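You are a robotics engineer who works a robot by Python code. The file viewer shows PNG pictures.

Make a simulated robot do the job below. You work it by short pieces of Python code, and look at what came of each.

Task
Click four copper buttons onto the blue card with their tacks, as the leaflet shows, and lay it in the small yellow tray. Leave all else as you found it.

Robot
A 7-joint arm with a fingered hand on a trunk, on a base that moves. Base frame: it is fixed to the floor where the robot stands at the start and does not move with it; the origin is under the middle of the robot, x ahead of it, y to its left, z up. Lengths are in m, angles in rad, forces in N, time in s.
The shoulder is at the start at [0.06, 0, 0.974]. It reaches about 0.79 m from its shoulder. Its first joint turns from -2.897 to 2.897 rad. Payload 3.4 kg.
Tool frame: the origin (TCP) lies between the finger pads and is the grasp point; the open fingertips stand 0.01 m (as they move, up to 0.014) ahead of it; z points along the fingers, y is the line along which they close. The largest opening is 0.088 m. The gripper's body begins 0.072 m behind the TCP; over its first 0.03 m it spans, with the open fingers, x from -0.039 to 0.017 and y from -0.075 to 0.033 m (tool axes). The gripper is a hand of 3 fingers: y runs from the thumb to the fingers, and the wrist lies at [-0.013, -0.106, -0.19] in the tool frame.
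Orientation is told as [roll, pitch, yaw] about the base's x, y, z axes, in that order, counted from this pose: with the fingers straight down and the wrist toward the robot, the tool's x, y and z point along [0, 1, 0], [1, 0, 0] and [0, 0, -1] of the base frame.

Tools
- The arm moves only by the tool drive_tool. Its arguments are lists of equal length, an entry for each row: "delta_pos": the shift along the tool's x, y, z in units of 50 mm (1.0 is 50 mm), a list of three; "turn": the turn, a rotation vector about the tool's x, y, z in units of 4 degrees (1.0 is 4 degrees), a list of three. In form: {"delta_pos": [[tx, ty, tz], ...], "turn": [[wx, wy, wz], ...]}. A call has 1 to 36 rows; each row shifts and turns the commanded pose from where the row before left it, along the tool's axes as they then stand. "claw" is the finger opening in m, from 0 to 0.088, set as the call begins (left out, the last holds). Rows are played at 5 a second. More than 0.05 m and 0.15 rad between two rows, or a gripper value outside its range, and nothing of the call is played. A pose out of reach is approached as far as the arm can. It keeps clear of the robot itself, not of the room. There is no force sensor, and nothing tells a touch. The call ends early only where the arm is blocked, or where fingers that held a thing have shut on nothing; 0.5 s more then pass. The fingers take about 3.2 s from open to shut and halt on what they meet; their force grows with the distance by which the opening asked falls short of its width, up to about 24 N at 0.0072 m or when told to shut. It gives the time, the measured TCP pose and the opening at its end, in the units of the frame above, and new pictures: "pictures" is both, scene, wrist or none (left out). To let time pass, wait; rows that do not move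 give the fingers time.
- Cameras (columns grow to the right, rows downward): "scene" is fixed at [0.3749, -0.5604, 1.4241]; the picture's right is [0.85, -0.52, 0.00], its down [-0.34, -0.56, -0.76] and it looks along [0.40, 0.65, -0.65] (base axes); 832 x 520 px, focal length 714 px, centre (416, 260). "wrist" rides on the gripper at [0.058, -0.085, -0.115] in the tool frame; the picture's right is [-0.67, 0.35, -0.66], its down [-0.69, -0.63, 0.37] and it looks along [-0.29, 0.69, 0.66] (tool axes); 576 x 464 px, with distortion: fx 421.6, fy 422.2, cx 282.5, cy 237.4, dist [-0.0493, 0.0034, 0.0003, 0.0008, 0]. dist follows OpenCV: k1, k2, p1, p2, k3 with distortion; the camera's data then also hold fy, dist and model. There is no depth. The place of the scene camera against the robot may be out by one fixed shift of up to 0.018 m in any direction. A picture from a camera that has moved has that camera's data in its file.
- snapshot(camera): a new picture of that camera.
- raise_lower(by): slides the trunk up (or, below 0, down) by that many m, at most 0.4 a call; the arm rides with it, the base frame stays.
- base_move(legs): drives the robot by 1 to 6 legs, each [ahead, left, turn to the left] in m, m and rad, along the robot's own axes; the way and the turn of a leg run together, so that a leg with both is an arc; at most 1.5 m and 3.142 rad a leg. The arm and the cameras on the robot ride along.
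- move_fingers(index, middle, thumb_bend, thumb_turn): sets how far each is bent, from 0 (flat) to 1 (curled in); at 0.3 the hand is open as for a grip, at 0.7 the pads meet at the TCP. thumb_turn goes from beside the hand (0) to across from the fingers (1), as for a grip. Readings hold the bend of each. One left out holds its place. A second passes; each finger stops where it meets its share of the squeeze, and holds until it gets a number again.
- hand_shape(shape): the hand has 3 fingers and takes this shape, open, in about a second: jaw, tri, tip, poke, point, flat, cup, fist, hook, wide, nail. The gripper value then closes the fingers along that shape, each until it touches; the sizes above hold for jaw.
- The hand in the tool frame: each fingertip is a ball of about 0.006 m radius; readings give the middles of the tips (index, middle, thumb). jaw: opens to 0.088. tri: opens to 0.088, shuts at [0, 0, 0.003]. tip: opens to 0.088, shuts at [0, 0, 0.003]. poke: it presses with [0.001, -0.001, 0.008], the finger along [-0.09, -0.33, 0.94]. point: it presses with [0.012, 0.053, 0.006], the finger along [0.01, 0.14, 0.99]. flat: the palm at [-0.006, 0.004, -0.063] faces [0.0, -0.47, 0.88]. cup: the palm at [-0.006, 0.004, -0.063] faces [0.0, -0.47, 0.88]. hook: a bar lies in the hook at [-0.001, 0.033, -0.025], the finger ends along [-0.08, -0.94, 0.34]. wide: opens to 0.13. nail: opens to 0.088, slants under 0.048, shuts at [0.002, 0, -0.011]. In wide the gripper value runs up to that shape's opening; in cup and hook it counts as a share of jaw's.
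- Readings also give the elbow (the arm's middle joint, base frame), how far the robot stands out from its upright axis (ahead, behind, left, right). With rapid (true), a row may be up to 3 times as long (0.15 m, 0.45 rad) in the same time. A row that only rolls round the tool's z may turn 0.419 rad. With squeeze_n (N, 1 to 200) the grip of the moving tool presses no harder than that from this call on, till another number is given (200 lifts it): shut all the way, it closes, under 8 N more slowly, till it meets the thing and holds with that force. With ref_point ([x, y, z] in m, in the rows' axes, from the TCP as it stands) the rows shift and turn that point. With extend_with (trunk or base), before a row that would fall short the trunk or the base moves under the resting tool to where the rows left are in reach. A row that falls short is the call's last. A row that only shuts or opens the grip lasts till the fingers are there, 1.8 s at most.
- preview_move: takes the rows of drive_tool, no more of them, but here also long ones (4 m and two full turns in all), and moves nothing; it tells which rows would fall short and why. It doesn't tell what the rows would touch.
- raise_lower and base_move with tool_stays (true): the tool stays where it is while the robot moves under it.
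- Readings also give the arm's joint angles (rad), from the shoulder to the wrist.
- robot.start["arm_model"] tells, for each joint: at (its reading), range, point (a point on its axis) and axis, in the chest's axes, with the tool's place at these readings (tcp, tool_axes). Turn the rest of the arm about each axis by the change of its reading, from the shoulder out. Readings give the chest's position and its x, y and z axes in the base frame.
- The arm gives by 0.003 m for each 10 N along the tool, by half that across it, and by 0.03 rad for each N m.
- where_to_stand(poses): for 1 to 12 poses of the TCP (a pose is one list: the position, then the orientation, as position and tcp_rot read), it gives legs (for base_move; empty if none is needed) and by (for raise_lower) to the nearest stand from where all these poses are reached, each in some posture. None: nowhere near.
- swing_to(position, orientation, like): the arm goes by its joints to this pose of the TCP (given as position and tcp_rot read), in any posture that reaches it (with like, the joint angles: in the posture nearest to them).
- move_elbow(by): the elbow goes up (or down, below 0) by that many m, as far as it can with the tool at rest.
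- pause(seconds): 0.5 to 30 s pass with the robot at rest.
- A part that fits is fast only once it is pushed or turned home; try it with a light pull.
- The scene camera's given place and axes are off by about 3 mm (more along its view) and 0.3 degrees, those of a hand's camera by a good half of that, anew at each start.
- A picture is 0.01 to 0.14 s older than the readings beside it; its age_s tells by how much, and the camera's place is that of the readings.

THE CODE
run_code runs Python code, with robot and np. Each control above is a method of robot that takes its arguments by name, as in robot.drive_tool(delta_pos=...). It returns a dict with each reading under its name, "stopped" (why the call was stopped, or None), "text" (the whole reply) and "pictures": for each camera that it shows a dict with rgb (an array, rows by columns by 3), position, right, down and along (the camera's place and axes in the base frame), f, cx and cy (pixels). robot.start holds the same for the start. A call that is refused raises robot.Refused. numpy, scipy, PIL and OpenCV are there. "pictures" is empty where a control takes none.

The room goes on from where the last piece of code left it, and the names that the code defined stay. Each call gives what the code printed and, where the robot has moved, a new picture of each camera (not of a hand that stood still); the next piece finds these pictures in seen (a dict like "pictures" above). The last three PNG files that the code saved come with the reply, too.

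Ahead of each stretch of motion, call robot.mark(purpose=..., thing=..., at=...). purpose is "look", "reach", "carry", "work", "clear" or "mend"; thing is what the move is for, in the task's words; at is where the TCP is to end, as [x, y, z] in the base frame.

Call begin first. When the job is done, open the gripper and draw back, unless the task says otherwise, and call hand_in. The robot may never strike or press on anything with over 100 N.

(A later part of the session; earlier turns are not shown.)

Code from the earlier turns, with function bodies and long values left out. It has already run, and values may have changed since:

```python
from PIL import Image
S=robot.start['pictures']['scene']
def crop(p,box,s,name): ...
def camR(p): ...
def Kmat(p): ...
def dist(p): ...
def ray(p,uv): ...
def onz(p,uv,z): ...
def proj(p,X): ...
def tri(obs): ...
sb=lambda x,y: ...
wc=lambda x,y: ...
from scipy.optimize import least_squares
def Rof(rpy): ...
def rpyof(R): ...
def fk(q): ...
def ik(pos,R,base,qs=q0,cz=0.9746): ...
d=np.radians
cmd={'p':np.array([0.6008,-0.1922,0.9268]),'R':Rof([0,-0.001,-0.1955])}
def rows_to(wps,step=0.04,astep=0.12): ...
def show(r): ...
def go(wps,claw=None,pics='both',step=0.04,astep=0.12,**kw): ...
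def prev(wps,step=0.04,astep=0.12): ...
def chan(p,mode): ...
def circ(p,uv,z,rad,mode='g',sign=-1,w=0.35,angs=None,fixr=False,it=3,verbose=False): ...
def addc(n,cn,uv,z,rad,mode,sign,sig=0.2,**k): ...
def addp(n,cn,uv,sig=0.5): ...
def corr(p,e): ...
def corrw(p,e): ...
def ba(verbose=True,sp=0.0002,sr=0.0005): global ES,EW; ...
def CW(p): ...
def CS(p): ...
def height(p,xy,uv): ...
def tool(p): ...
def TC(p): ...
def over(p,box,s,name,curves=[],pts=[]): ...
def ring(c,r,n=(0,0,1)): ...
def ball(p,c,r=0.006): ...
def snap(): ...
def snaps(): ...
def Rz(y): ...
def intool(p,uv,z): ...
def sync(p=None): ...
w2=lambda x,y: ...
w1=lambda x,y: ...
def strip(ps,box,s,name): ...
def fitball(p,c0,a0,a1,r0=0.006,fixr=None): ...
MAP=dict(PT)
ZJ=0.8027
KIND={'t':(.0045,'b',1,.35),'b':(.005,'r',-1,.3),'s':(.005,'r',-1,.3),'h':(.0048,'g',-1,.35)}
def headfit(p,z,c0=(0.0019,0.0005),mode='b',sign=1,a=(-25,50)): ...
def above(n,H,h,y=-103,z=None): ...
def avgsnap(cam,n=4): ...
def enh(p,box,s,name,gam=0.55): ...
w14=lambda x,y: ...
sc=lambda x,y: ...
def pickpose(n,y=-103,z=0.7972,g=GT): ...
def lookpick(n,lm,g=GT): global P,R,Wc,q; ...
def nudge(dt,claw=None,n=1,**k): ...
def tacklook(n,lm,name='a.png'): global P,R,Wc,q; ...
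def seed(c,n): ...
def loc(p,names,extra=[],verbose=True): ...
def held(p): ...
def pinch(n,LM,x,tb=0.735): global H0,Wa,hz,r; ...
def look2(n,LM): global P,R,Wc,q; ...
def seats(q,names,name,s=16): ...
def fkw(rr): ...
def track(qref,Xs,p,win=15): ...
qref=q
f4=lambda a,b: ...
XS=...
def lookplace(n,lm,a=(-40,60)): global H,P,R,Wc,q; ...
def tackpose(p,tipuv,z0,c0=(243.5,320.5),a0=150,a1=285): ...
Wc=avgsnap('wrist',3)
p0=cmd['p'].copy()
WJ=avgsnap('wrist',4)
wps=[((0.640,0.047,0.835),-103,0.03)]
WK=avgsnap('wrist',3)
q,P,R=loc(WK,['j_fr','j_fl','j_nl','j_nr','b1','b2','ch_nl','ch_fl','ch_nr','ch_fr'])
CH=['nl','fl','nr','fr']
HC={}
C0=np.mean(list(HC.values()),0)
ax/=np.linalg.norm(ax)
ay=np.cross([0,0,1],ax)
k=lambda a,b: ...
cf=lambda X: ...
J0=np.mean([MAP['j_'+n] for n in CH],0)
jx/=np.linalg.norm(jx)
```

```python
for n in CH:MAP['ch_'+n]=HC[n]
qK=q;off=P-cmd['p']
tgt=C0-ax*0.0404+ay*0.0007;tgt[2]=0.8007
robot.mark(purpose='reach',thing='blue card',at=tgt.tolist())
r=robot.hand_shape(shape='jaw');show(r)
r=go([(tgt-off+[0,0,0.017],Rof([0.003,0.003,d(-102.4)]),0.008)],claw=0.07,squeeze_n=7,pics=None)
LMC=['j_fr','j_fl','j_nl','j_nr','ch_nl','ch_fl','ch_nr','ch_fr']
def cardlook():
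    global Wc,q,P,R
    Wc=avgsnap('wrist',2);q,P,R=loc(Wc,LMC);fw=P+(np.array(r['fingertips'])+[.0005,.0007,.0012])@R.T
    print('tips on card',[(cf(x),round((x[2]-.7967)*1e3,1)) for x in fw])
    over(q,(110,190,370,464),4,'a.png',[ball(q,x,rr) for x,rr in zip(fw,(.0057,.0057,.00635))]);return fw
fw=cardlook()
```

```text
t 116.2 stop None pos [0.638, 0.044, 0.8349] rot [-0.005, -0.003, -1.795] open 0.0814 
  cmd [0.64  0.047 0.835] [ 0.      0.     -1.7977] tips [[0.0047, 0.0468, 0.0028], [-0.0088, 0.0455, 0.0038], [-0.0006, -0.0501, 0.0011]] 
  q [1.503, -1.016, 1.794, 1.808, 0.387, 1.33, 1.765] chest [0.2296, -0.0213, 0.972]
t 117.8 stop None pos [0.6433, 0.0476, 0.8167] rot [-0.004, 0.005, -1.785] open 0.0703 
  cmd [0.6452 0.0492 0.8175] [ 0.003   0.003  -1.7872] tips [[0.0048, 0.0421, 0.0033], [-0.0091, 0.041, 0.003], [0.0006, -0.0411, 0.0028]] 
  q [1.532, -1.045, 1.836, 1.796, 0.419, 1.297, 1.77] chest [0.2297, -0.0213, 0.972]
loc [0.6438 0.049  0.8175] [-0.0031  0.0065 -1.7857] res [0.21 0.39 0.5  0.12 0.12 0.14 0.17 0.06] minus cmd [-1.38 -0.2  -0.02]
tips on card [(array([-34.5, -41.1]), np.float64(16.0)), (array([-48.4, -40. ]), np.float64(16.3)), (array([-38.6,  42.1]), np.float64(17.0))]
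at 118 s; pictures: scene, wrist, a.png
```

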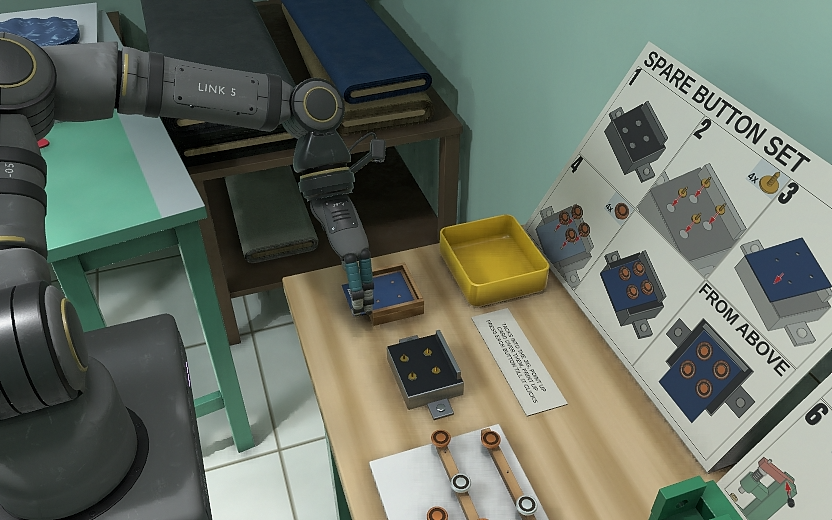

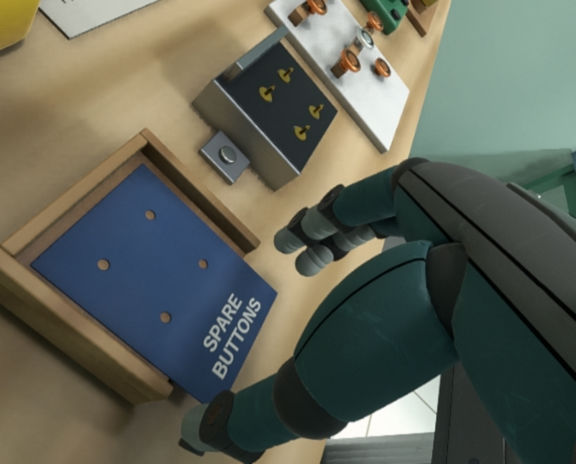

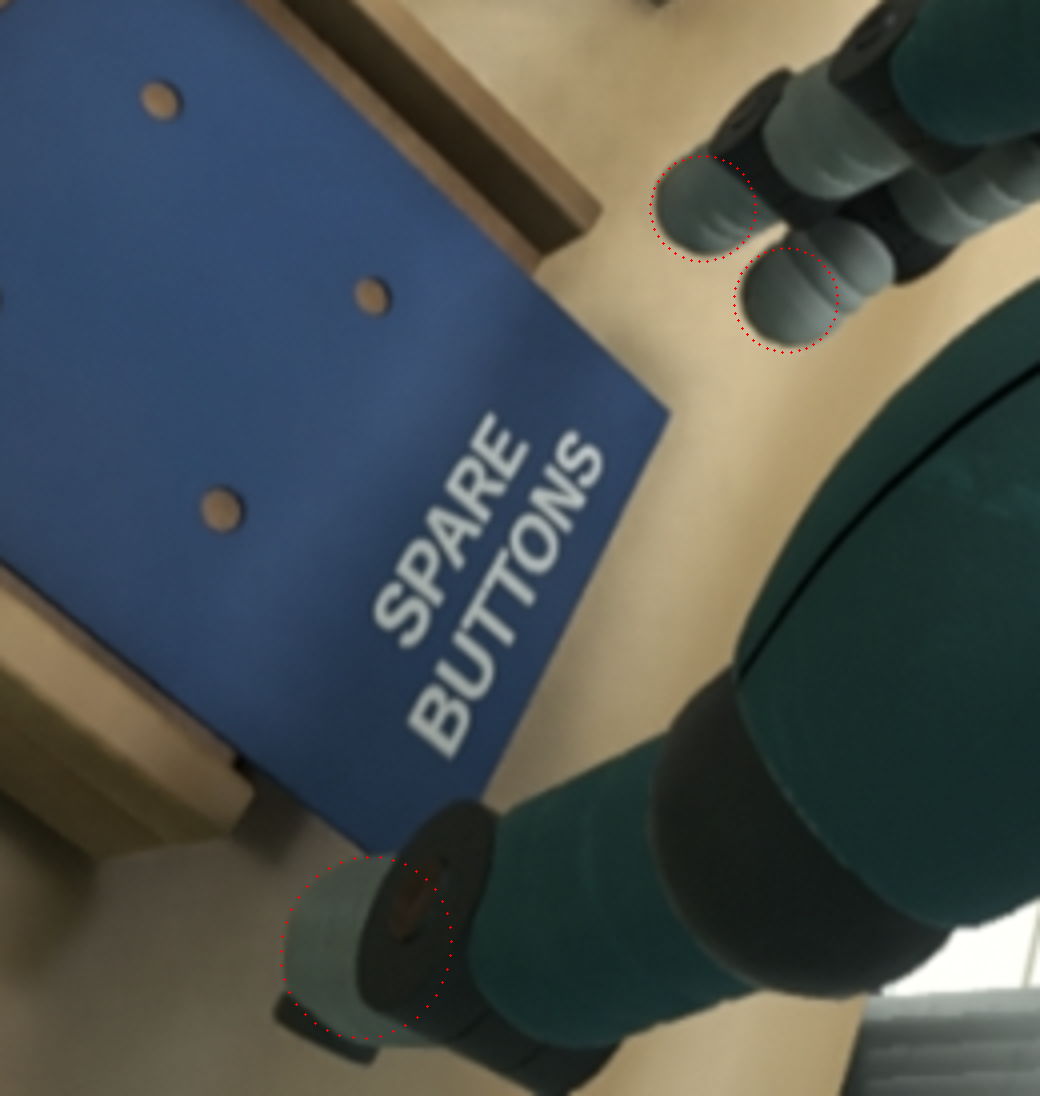

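```python
r=go([(cmd['p']+[0,0,-0.0128]-ay*.0004,None,0.005),(cmd['p']+[0,0,-0.0166]-ay*.0004,None,0.002)],pics=None)
fw=cardlook()
```

```text
t 119.6 stop None pos [0.6436, 0.0474, 0.7995] rot [-0.001, 0.003, -1.788] open 0.0705 
  cmd [0.6451 0.0488 0.8009] [ 0.003   0.003  -1.7872] tips [[0.0051, 0.0407, 0.0048], [-0.0091, 0.041, 0.003], [0.0006, -0.0411, 0.0028]] 
  q [1.545, -1.075, 1.869, 1.799, 0.445, 1.267, 1.78] chest [0.2296, -0.0213, 0.972]
loc [0.6436 0.0495 0.8004] [-0.001   0.0066 -1.7854] res [0.2  0.38 0.52 0.08 0.08 0.11 0.07 0.05] minus cmd [-1.49  0.62 -0.48]
tips on card [(array([-34.5, -39.3]), np.float64(-2.6)), (array([-48.7, -39.6]), np.float64(-0.8)), (array([-38.8,  42.5]), np.float64(-0.0))]
at 120 s; pictures: scene, wrist, a.png
```

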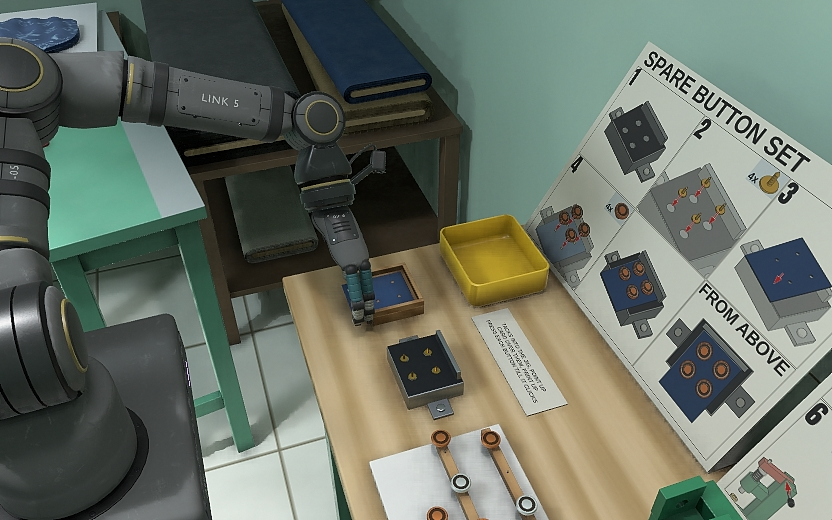

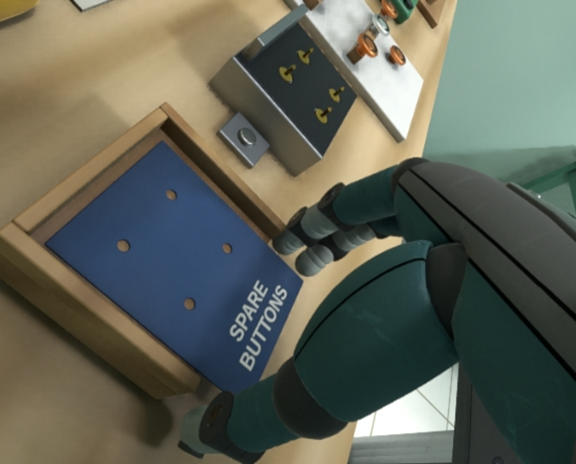

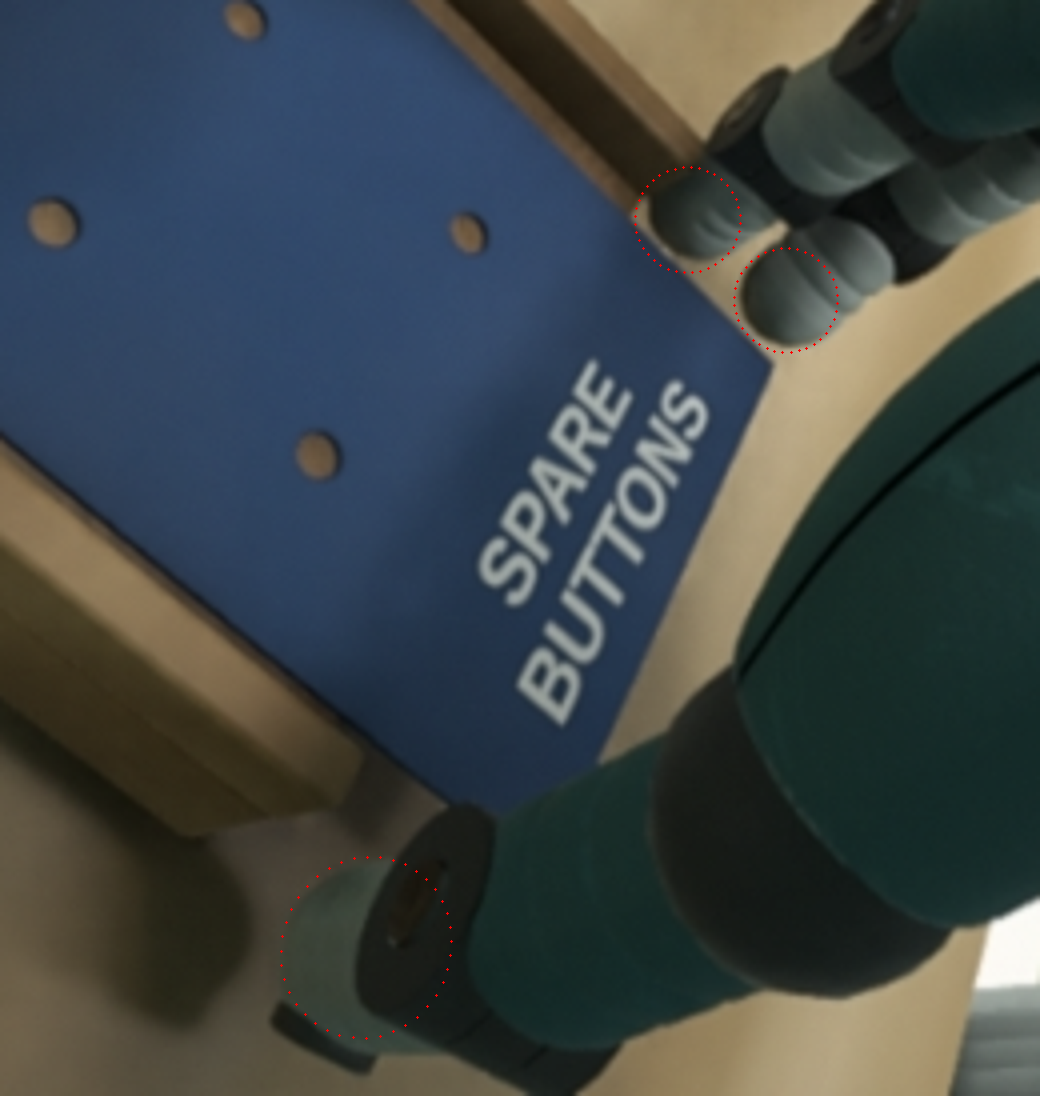

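```python
import inspect
fw=cardlook()
Sc=snaps()
Image.fromarray(Wc['rgb']).resize((1152,928),Image.BICUBIC).save('b.png')
Image.fromarray(Sc['rgb']).resize((1664,1040),Image.BICUBIC).save('c.png')
print(r['text'])
```

```text
loc [0.6436 0.0495 0.8004] [-0.001   0.0067 -1.7856] res [0.19 0.43 0.44 0.08 0.07 0.13 0.06 0.01] minus cmd [-1.49  0.64 -0.46]
tips on card [(array([-34.5, -39.3]), np.float64(-2.6)), (array([-48.7, -39.6]), np.float64(-0.8)), (array([-38.8,  42.5]), np.float64(-0.0))]
time_s: 119.6
position: [0.6436, 0.0474, 0.7995]
tcp_rot: [-0.001, 0.003, -1.788]
opening: 0.0705
shape: jaw
bend: [0.38, 0.38, 0.38, 0.98]
fingertips: [[0.0051, 0.0407, 0.0048], [-0.0091, 0.041, 0.003], [0.0006, -0.0411, 0.0028]]
joint angles: [1.545, -1.075, 1.869, 1.799, 0.445, 1.267, 1.78]
elbow: [0.3589, 0.1898, 1.088]
joints allow a turn about the tool's z of: [1.745, -1.745]
trunk travel left (down, up): [-0.447, 0.143]
robot x, y, heading: [0.2304, -0.0219, -0.197]
stands out: [0.472, 0.26, 0.322, 0.261]
chest position: [0.2296, -0.0213, 0.972]
chest axes: [[0.981, -0.194, 0.0005], [0.194, 0.981, -0.0012], [-0.0003, 0.0013, 1.0]]
at 120 s; pictures: a.png, b.png, c.png
```

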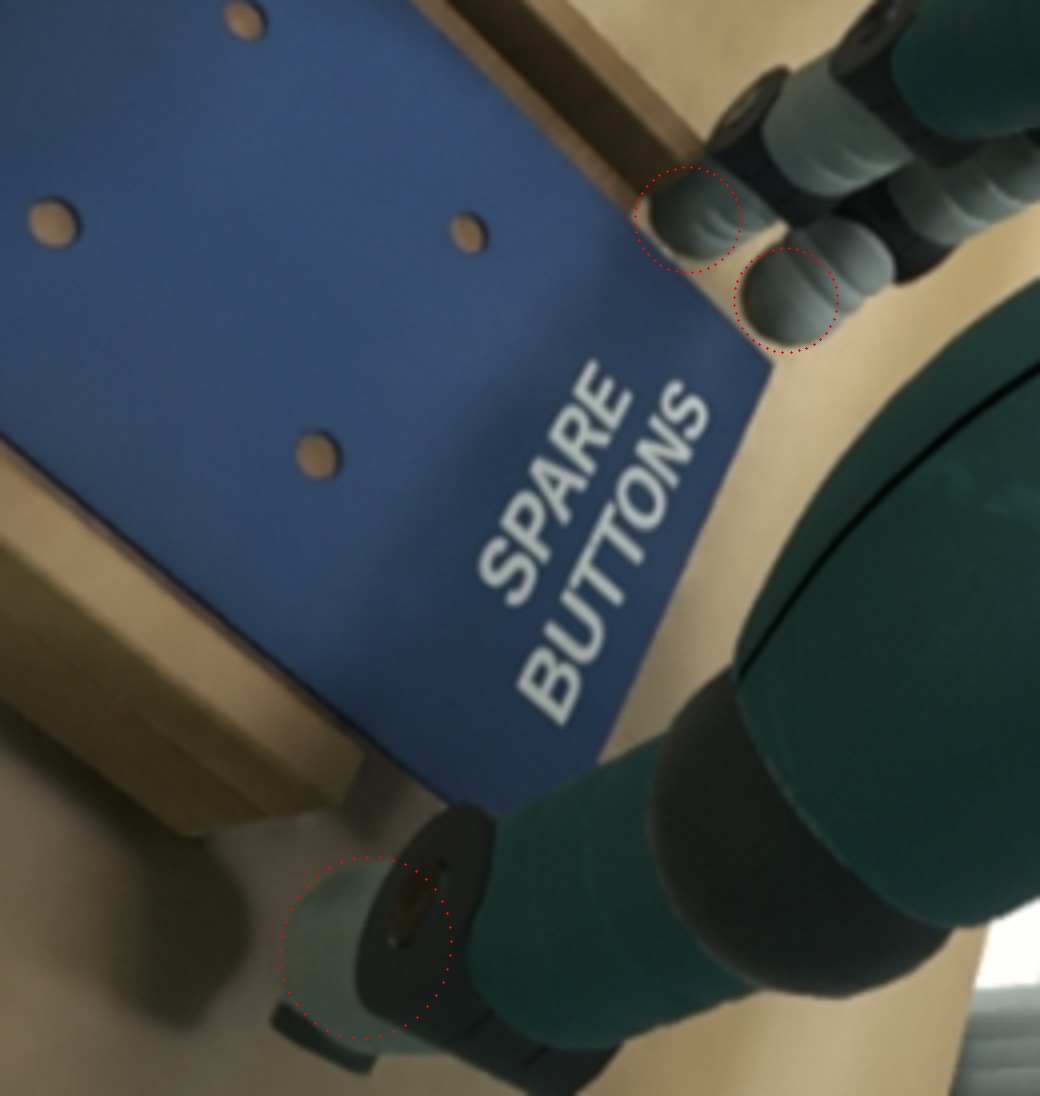

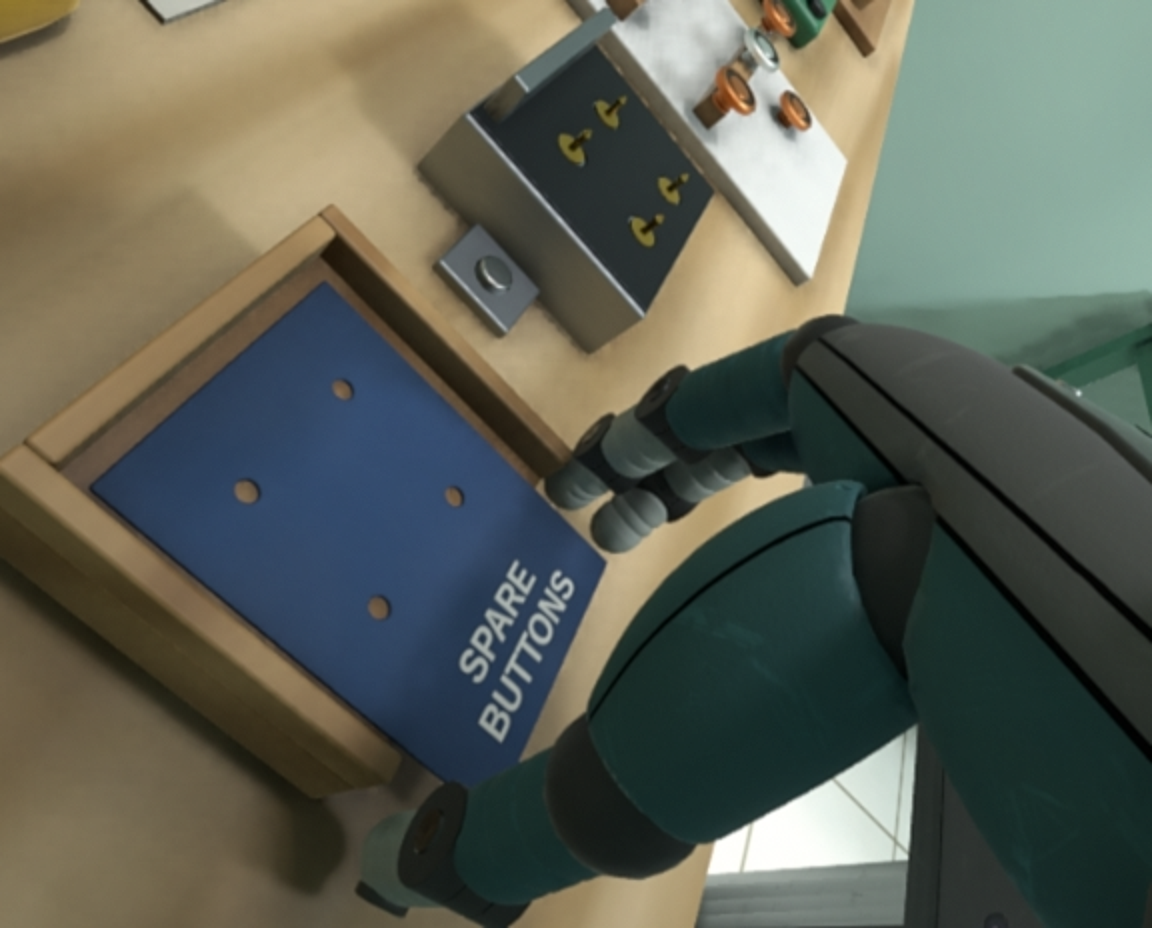

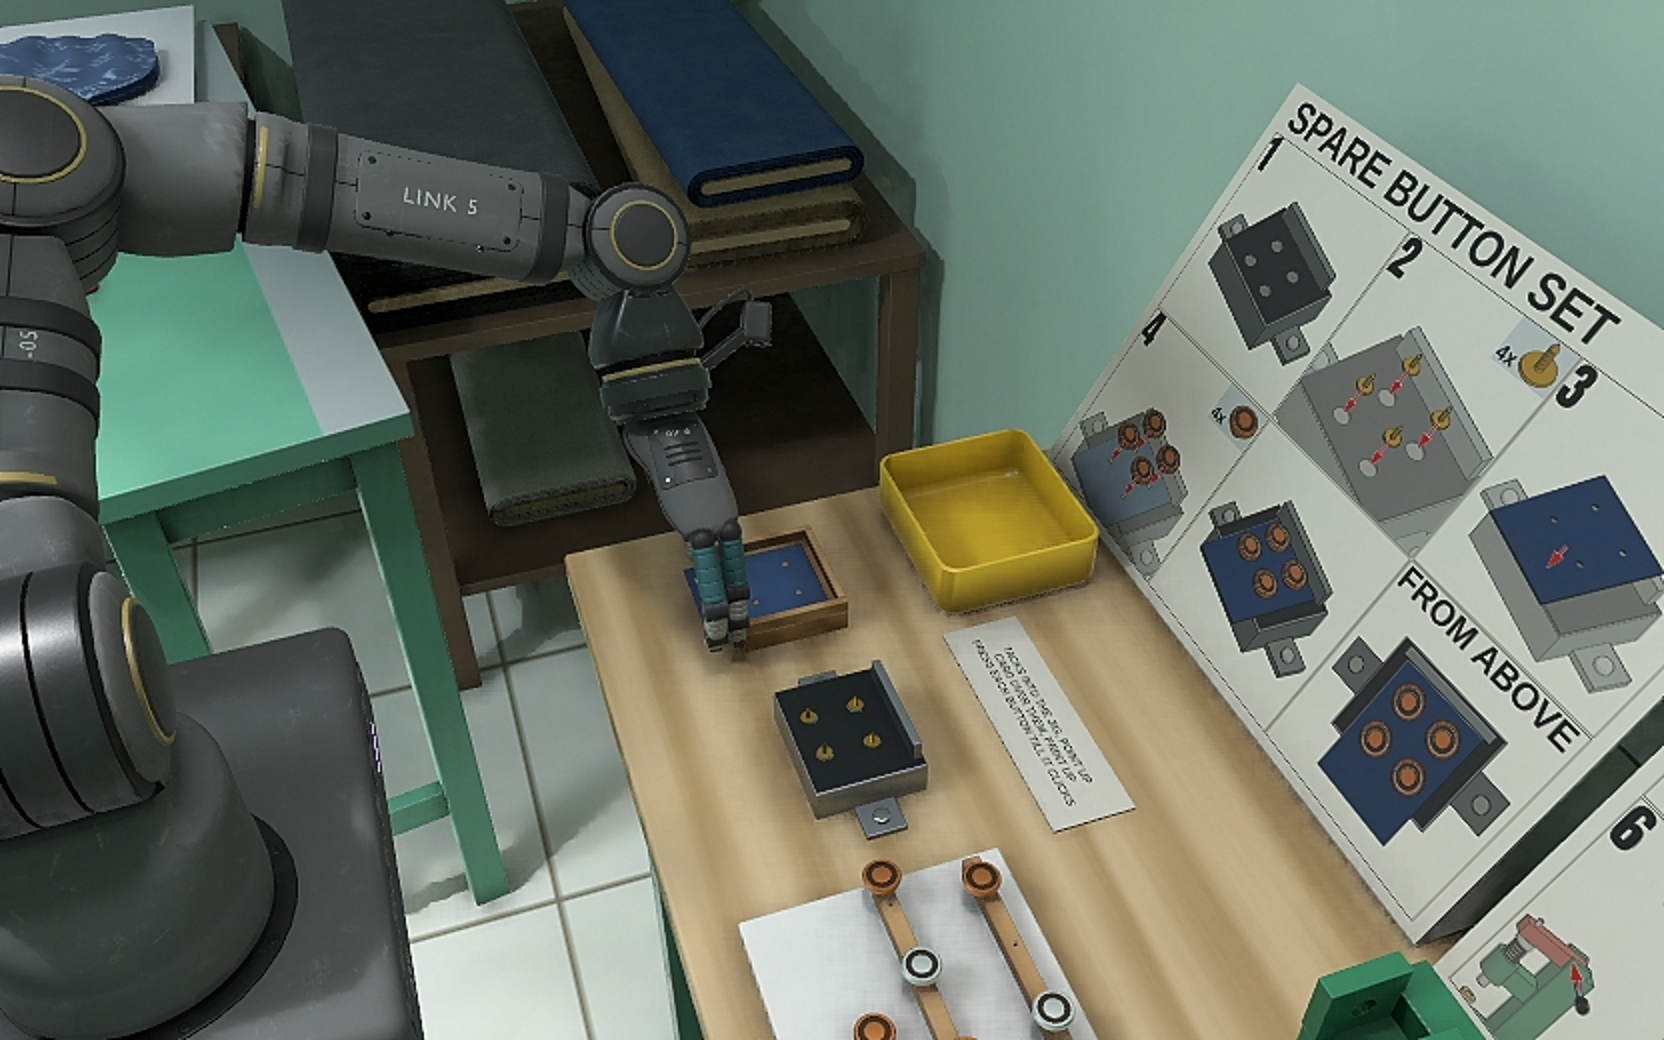

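```python
r=nudge([0.0003,0.001,-0.0005],claw=0.054,n=6,squeeze_n=6)
fw=cardlook()
```

```text
t 121.4 stop None pos [0.6444, 0.0462, 0.8021] rot [-0.001, 0.003, -1.788] open 0.0469 
  cmd [0.6452 0.0478 0.8014] [ 0.003   0.003  -1.7872] tips [[0.004, 0.0303, 0.0027], [-0.0101, 0.0294, 0.0027], [0.0005, -0.0293, 0.0018]] 
  q [1.546, -1.075, 1.869, 1.799, 0.445, 1.267, 1.778] chest [0.2295, -0.0213, 0.972]
loc [0.645  0.0487 0.8014] [-0.0024  0.0099 -1.7922] res [0.18 0.36 0.65 0.11 0.59 5.15 6.76 4.81] minus cmd [-0.18  0.9   0.05]
tips on card [(array([-34.2, -29.4]), np.float64(0.5)), (array([-48.3, -28.4]), np.float64(0.5)), (array([-37.2,  30.2]), np.float64(2.0))]
at 122 s; pictures: scene, wrist, a.png
```

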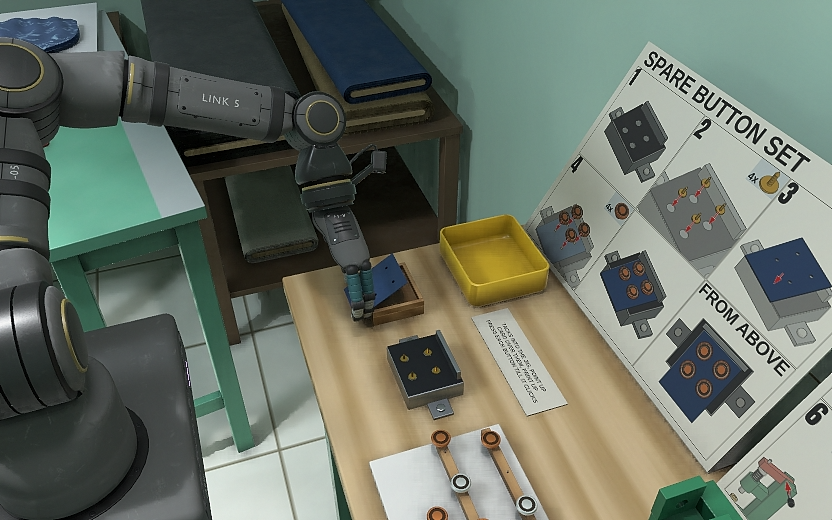

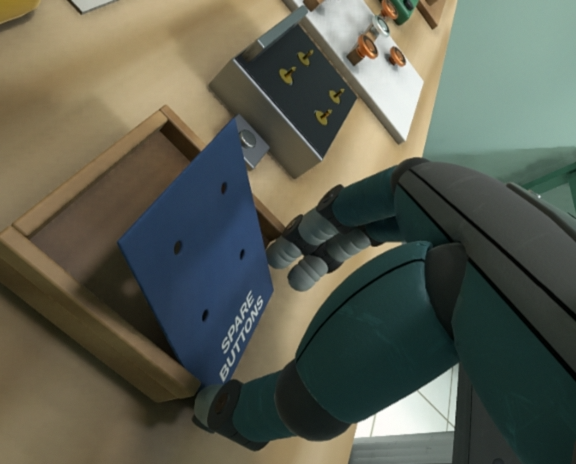

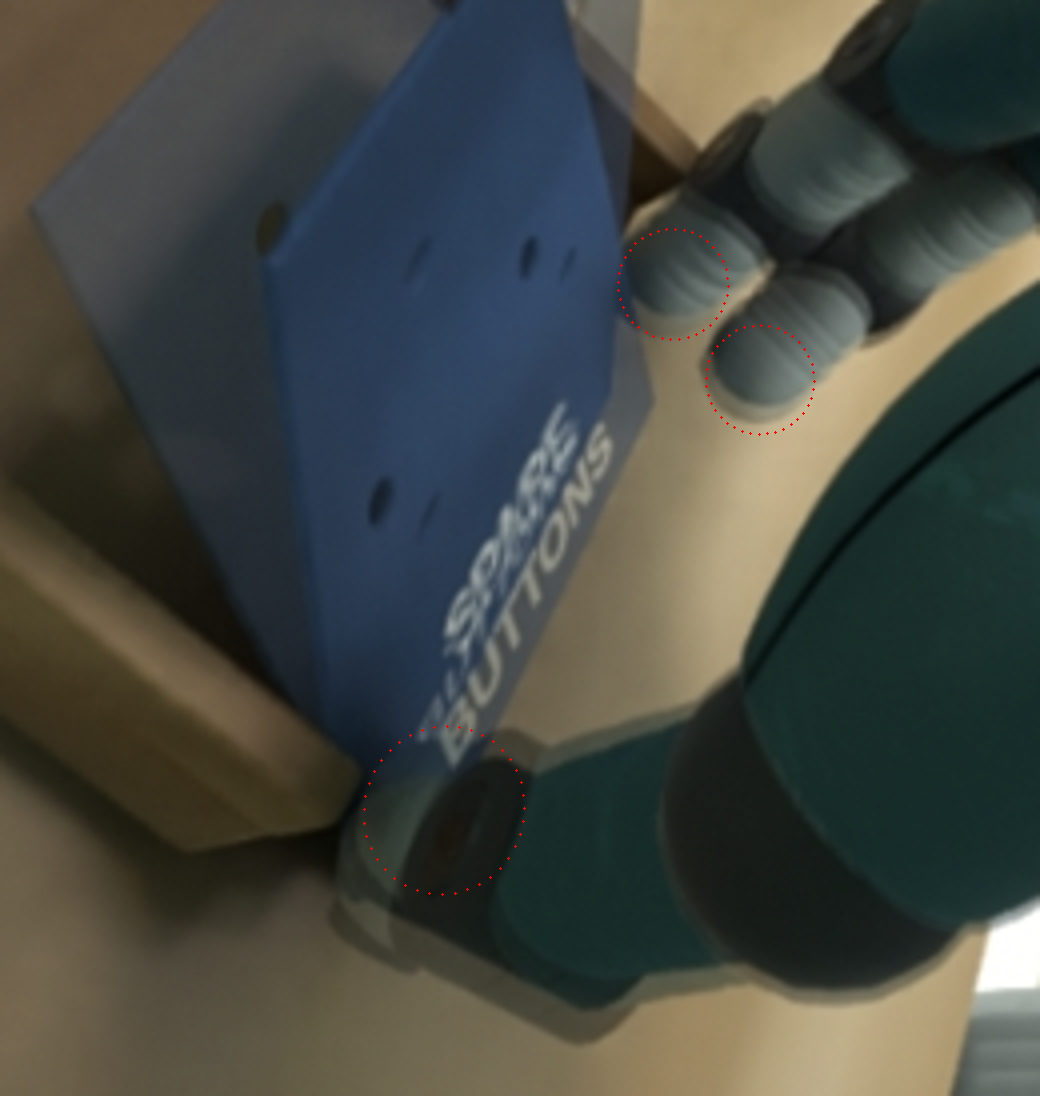

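```python
rs=robot.snapshot(camera='wrist');W1=rs['pictures']['wrist'];print(rs['text'])
Sc=snaps()
Image.fromarray(W1['rgb']).resize((1152,928),Image.BICUBIC).save('a.png')
crop(Sc,(310,220,470,350),6,'b.png')
W2=snap();Image.fromarray(W2['rgb']).resize((1152,928),Image.BICUBIC).save('c.png')
```

```text
taken
at 122 s; pictures: a.png, b.png, c.png
```

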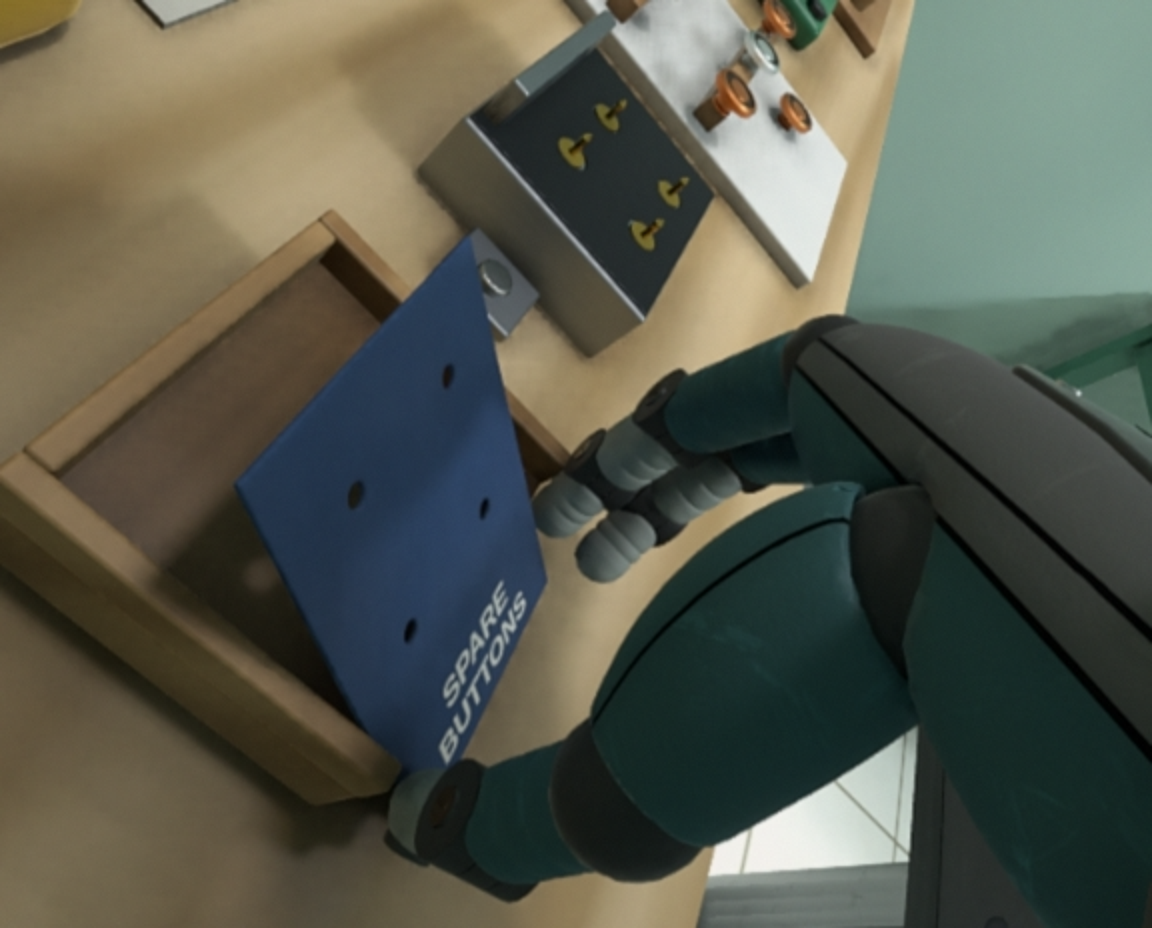

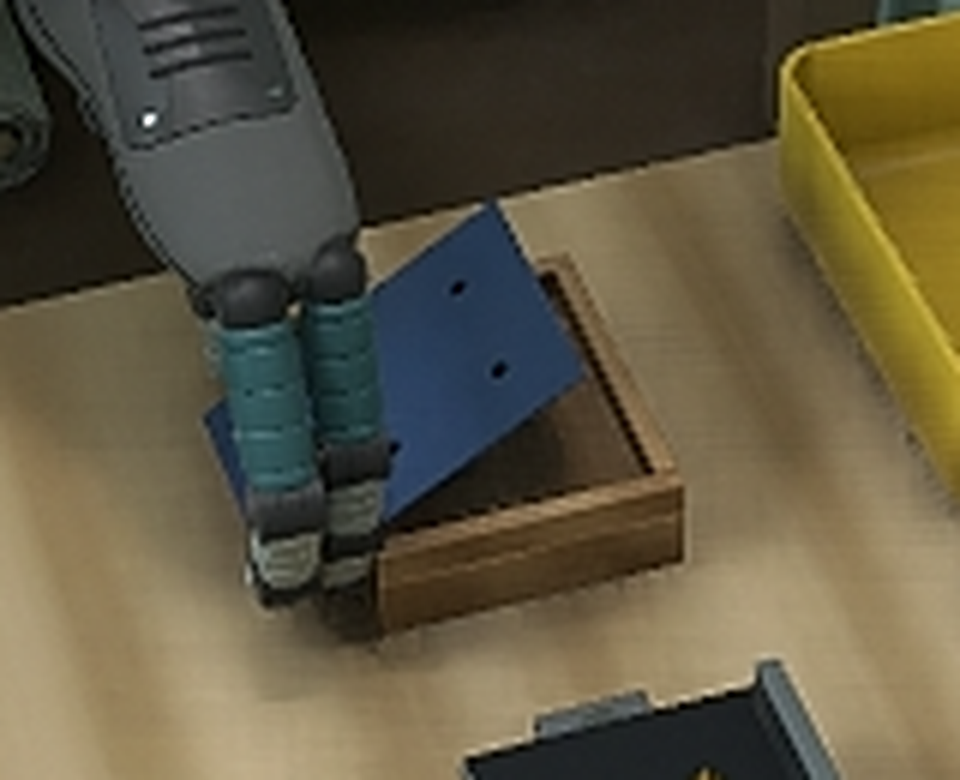

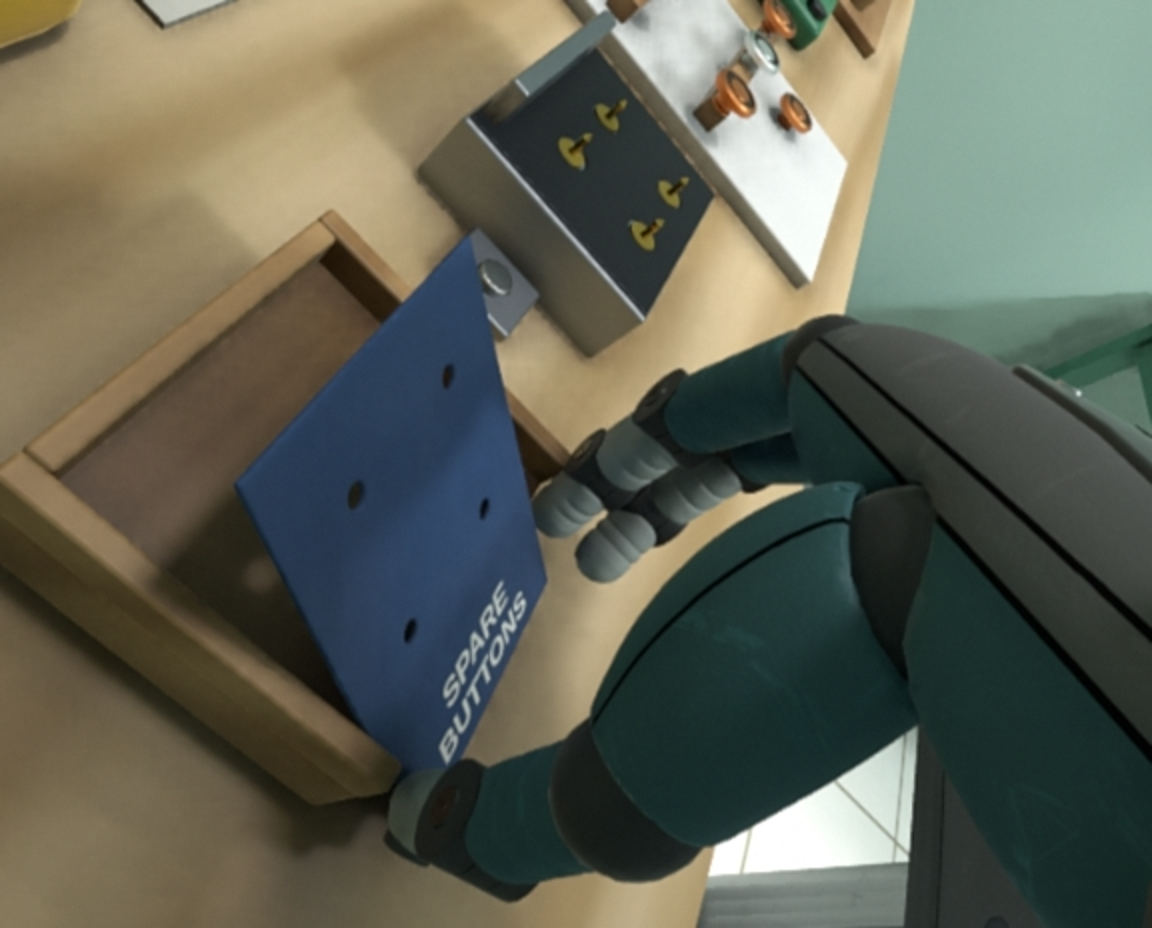

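```python
W1=avgsnap('wrist',4)
print(LMC)
LM0=[n for n in LMC if not n.startswith('ch')]
q,P,R=loc(W1,LM0)
over(q,(110,100,370,440),4,'a.png')
from scipy.spatial.transform import Rotation as Rot
def blob(p,uv,rad=7,sign=-1,ch='b'):
    I=p['rgb'][...,2].astype(float)-p['rgb'][...,0].astype(float)
    u,v=int(round(uv[0])),int(round(uv[1]));a=I[v-rad:v+rad+1,u-rad:u+rad+1]
    bg=np.median(np.r_[a[0],a[-1],a[:,0],a[:,-1]]);w=np.clip(bg-a,0,None);w=np.clip(w-0.3*w.max(),0,0.4*w.max())
    yy,xx=np.mgrid[-rad:rad+1,-rad:rad+1];return np.array([u+(w*xx).sum()/w.sum(),v+(w*yy).sum()/w.sum()])
HL={'nl':(-.014,.014),'fl':(.014,.014),'nr':(-.014,-.014),'fr':(.014,-.014)}
uvs={'nl':(205,315),'fl':(178,247),'nr':(242,254),'fr':(224,188)}
obs=[(np.r_[HL[k],0],blob(W1,uvs[k],10)) for k in HL]
obs+=[(np.array([.03,.03,0]),np.array([119,242.5])),(np.array([.03,-.03,0]),np.array([235,116.5])),(np.array([-.05,-.03,0]),np.array([273,290]))]
print(obs)
RC0=np.c_[ax,ay,[0,0,1]]
def cardfit(q,obs,R0,C):
    Xs=np.array([o[0] for o in obs]);U=np.array([o[1] for o in obs])
    f=lambda e:(proj(q,C+e[:3]+Xs@(R0@Rot.from_rotvec(e[3:]).as_matrix()).T).reshape(-1,2)-U).ravel()
    s=least_squares(f,np.zeros(6),x_scale=[1e-3]*3+[.02]*3);return C+s.x[:3],R0@Rot.from_rotvec(s.x[3:]).as_matrix(),s
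Cc,Rc,s=cardfit(q,obs,RC0@Rot.from_rotvec([0,-.4,0]).as_matrix(),C0+[0,0,.01])
print(Cc,cf(Cc),np.degrees(Rot.from_matrix(RC0.T@Rc).as_rotvec()),s.fun.round(2))
for c in [(-.05,.03),(-.05,-.03),(.03,.03),(.03,-.03),(-.028,.03),(-.028,-.03)]:
    X=Cc+Rc@np.r_[c,0];print(c,cf(X),round((X[2]-.7971)*1e3,1))
print(rs.keys())
```

```text
['j_fr', 'j_fl', 'j_nl', 'j_nr', 'ch_nl', 'ch_fl', 'ch_nr', 'ch_fr']
loc [0.6446 0.0491 0.8009] [-0.0008  0.0064 -1.7875] res [0.33 0.16 0.39 0.06] minus cmd [-0.55  1.35 -0.46]
[(array([-0.014,  0.014,  0.   ]), array([204.4219, 314.8691])), (array([0.014, 0.014, 0.   ]), array([176.8552, 247.2951])), (array([-0.014, -0.014,  0.   ]), array([241.5701, 253.8011])), (array([ 0.014, -0.014,  0.   ]), array([222.9782, 187.8891])), (array([0.03, 0.03, 0.  ]), array([119. , 242.5])), (array([ 0.03, -0.03,  0.  ]), array([235. , 116.5])), (array([-0.05, -0.03,  0.  ]), array([273, 290]))]
[0.6782 0.045  0.8158] [-5.2  5. ] [  0.1841 -37.8576   0.9059] [ 0.06  0.07  0.81  0.47 -0.23  0.03  0.64  0.06 -0.63 -0.42 -0.36  0.2  -0.27 -0.42]
(-0.05, 0.03) [-45.2  34.3] -12.1
(-0.05, -0.03) [-44.2 -25.7] -12.0
(0.03, 0.03) [18.  35.4] 37.0
(0.03, -0.03) [ 18.9 -24.6] 37.1
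(-0.028, 0.03) [-27.8  34.6] 1.4
(-0.028, -0.03) [-26.9 -25.4] 1.5
dict_keys(['stopped', 'text', 'taken', 'pictures'])
at 122 s; pictures: a.png
```

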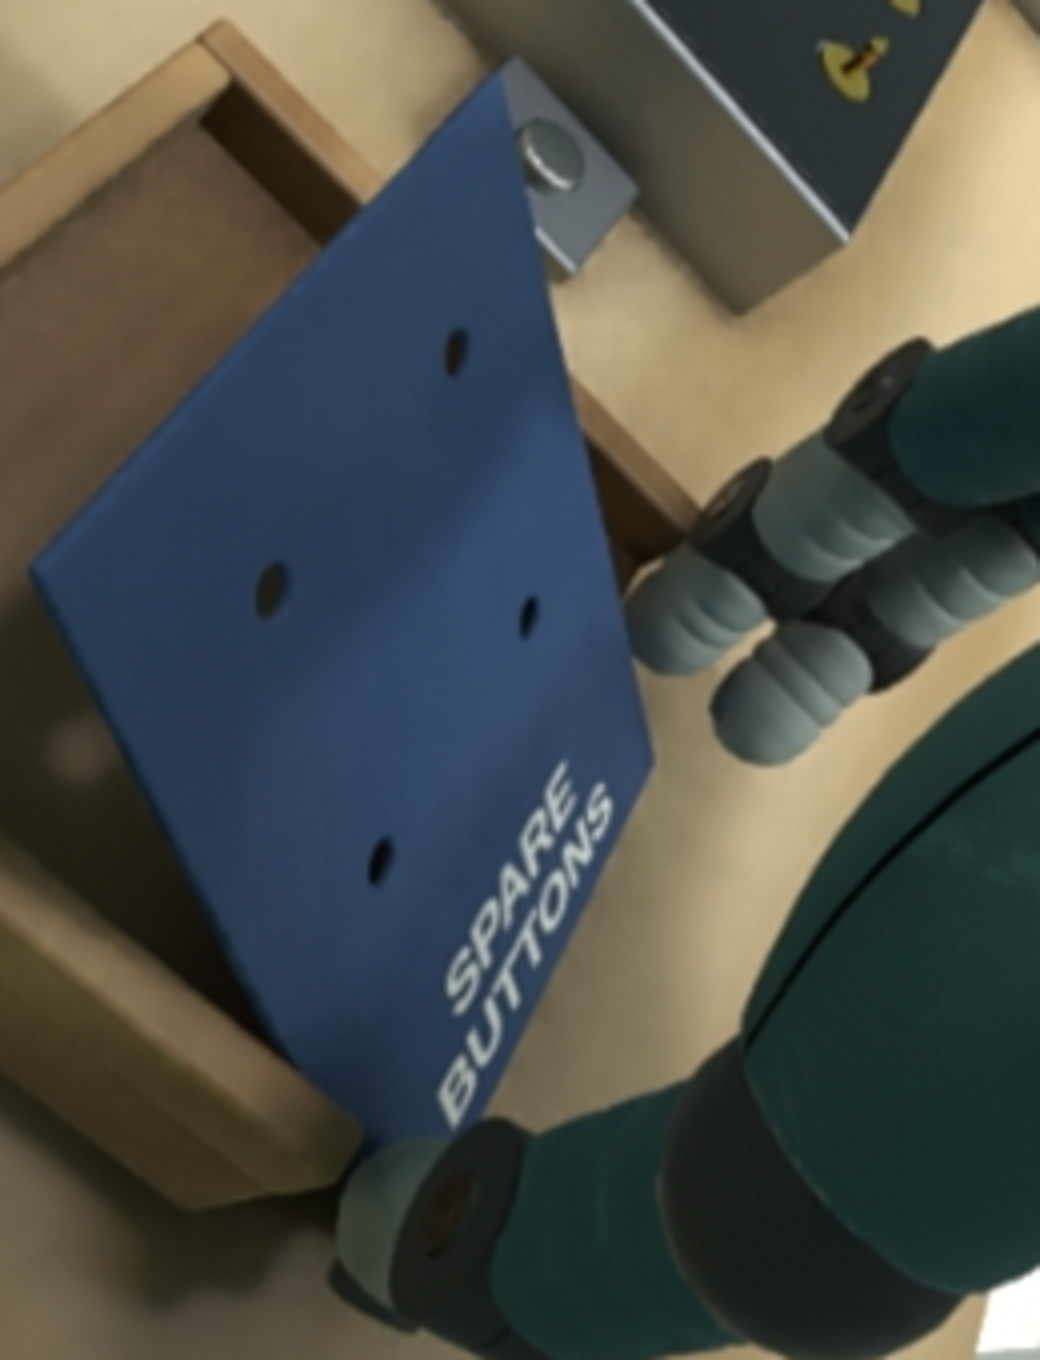

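```python
t=TC(W1)
def onx(t,uv,x):
    o,dd=ray(t,uv);return o+dd*(x-o[0])/dd[0]
enh(W1,(250,150,430,300),6,'a.png',.6)
enh(W1,(180,340,340,460),7,'b.png',.5)
for n,uv,x in [('i tip',(281.5,254.5),.005),('i dip',(292.5,227),.012),('i pip',(329,200),.013),('i mcp',(402,172),.016),('m tip',(302,277),-.009),('t ip',(223,403),.009),('t tip',(215,408),.001)]:
    print(n,(onx(t,uv,x)*1e3).round(1))
print(P,R)
```

```text
i tip [ 5.  33.6  2.4]
i dip [12.  36.6 -9.8]
i pip [ 13.   39.4 -29.6]
i mcp [ 16.   21.3 -67.1]
m tip [-9.  33.9  3.6]
t ip [  9.  -40.1 -17.6]
t tip [  1.  -34.5   1.4]
[0.6446 0.0491 0.8009] [[ 0.9766 -0.215   0.0006]
 [-0.215  -0.9766  0.0064]
 [-0.0008 -0.0064 -1.    ]]
at 122 s; pictures: a.png, b.png
```

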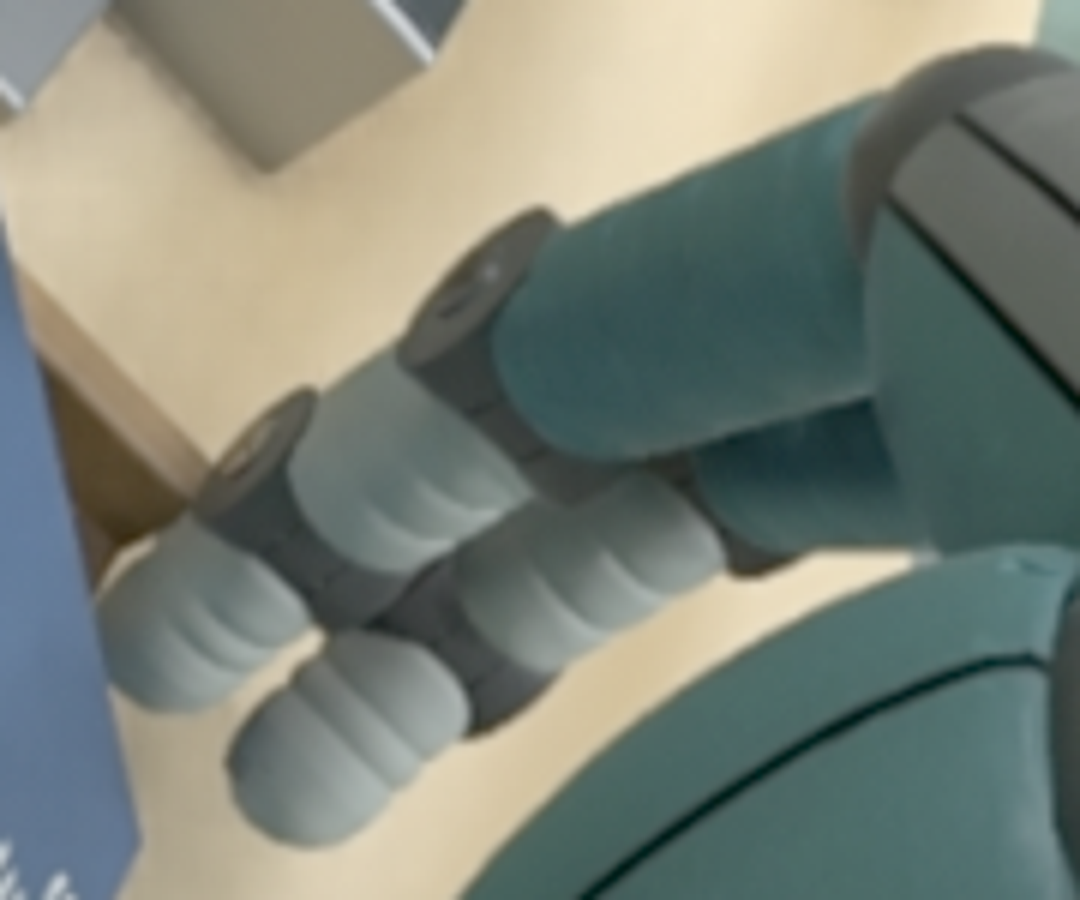

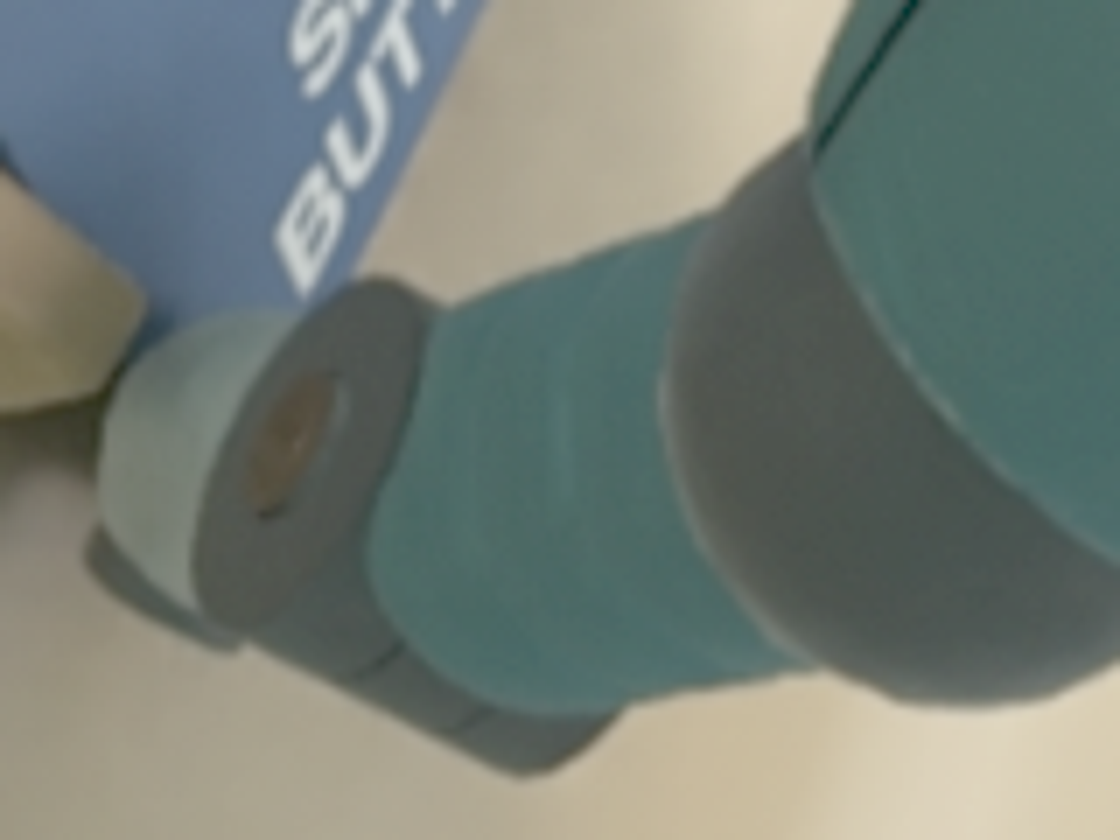

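```python
robot.mark(purpose='mend',thing='blue card',at=list(cmd['p']+cmd['R']@np.array([0,-.003,0])))
r=nudge([-0.0003,-0.003,0],claw=0.071,n=4)
W1=avgsnap('wrist',2)
Image.fromarray(W1['rgb']).resize((1152,928),Image.BICUBIC).save('a.png')
```

```text
t 123.4 stop None pos [0.6453, 0.0504, 0.7999] rot [-0.001, 0.003, -1.788] open 0.0708 
  cmd [0.6455 0.0508 0.8014] [ 0.003   0.003  -1.7872] tips [[0.0046, 0.0412, 0.0041], [-0.0092, 0.0415, 0.0028], [0.0003, -0.0418, 0.0019]] 
  q [1.545, -1.077, 1.869, 1.791, 0.447, 1.276, 1.784] chest [0.2296, -0.0213, 0.972]
at 123 s; pictures: scene, wrist, a.png
```

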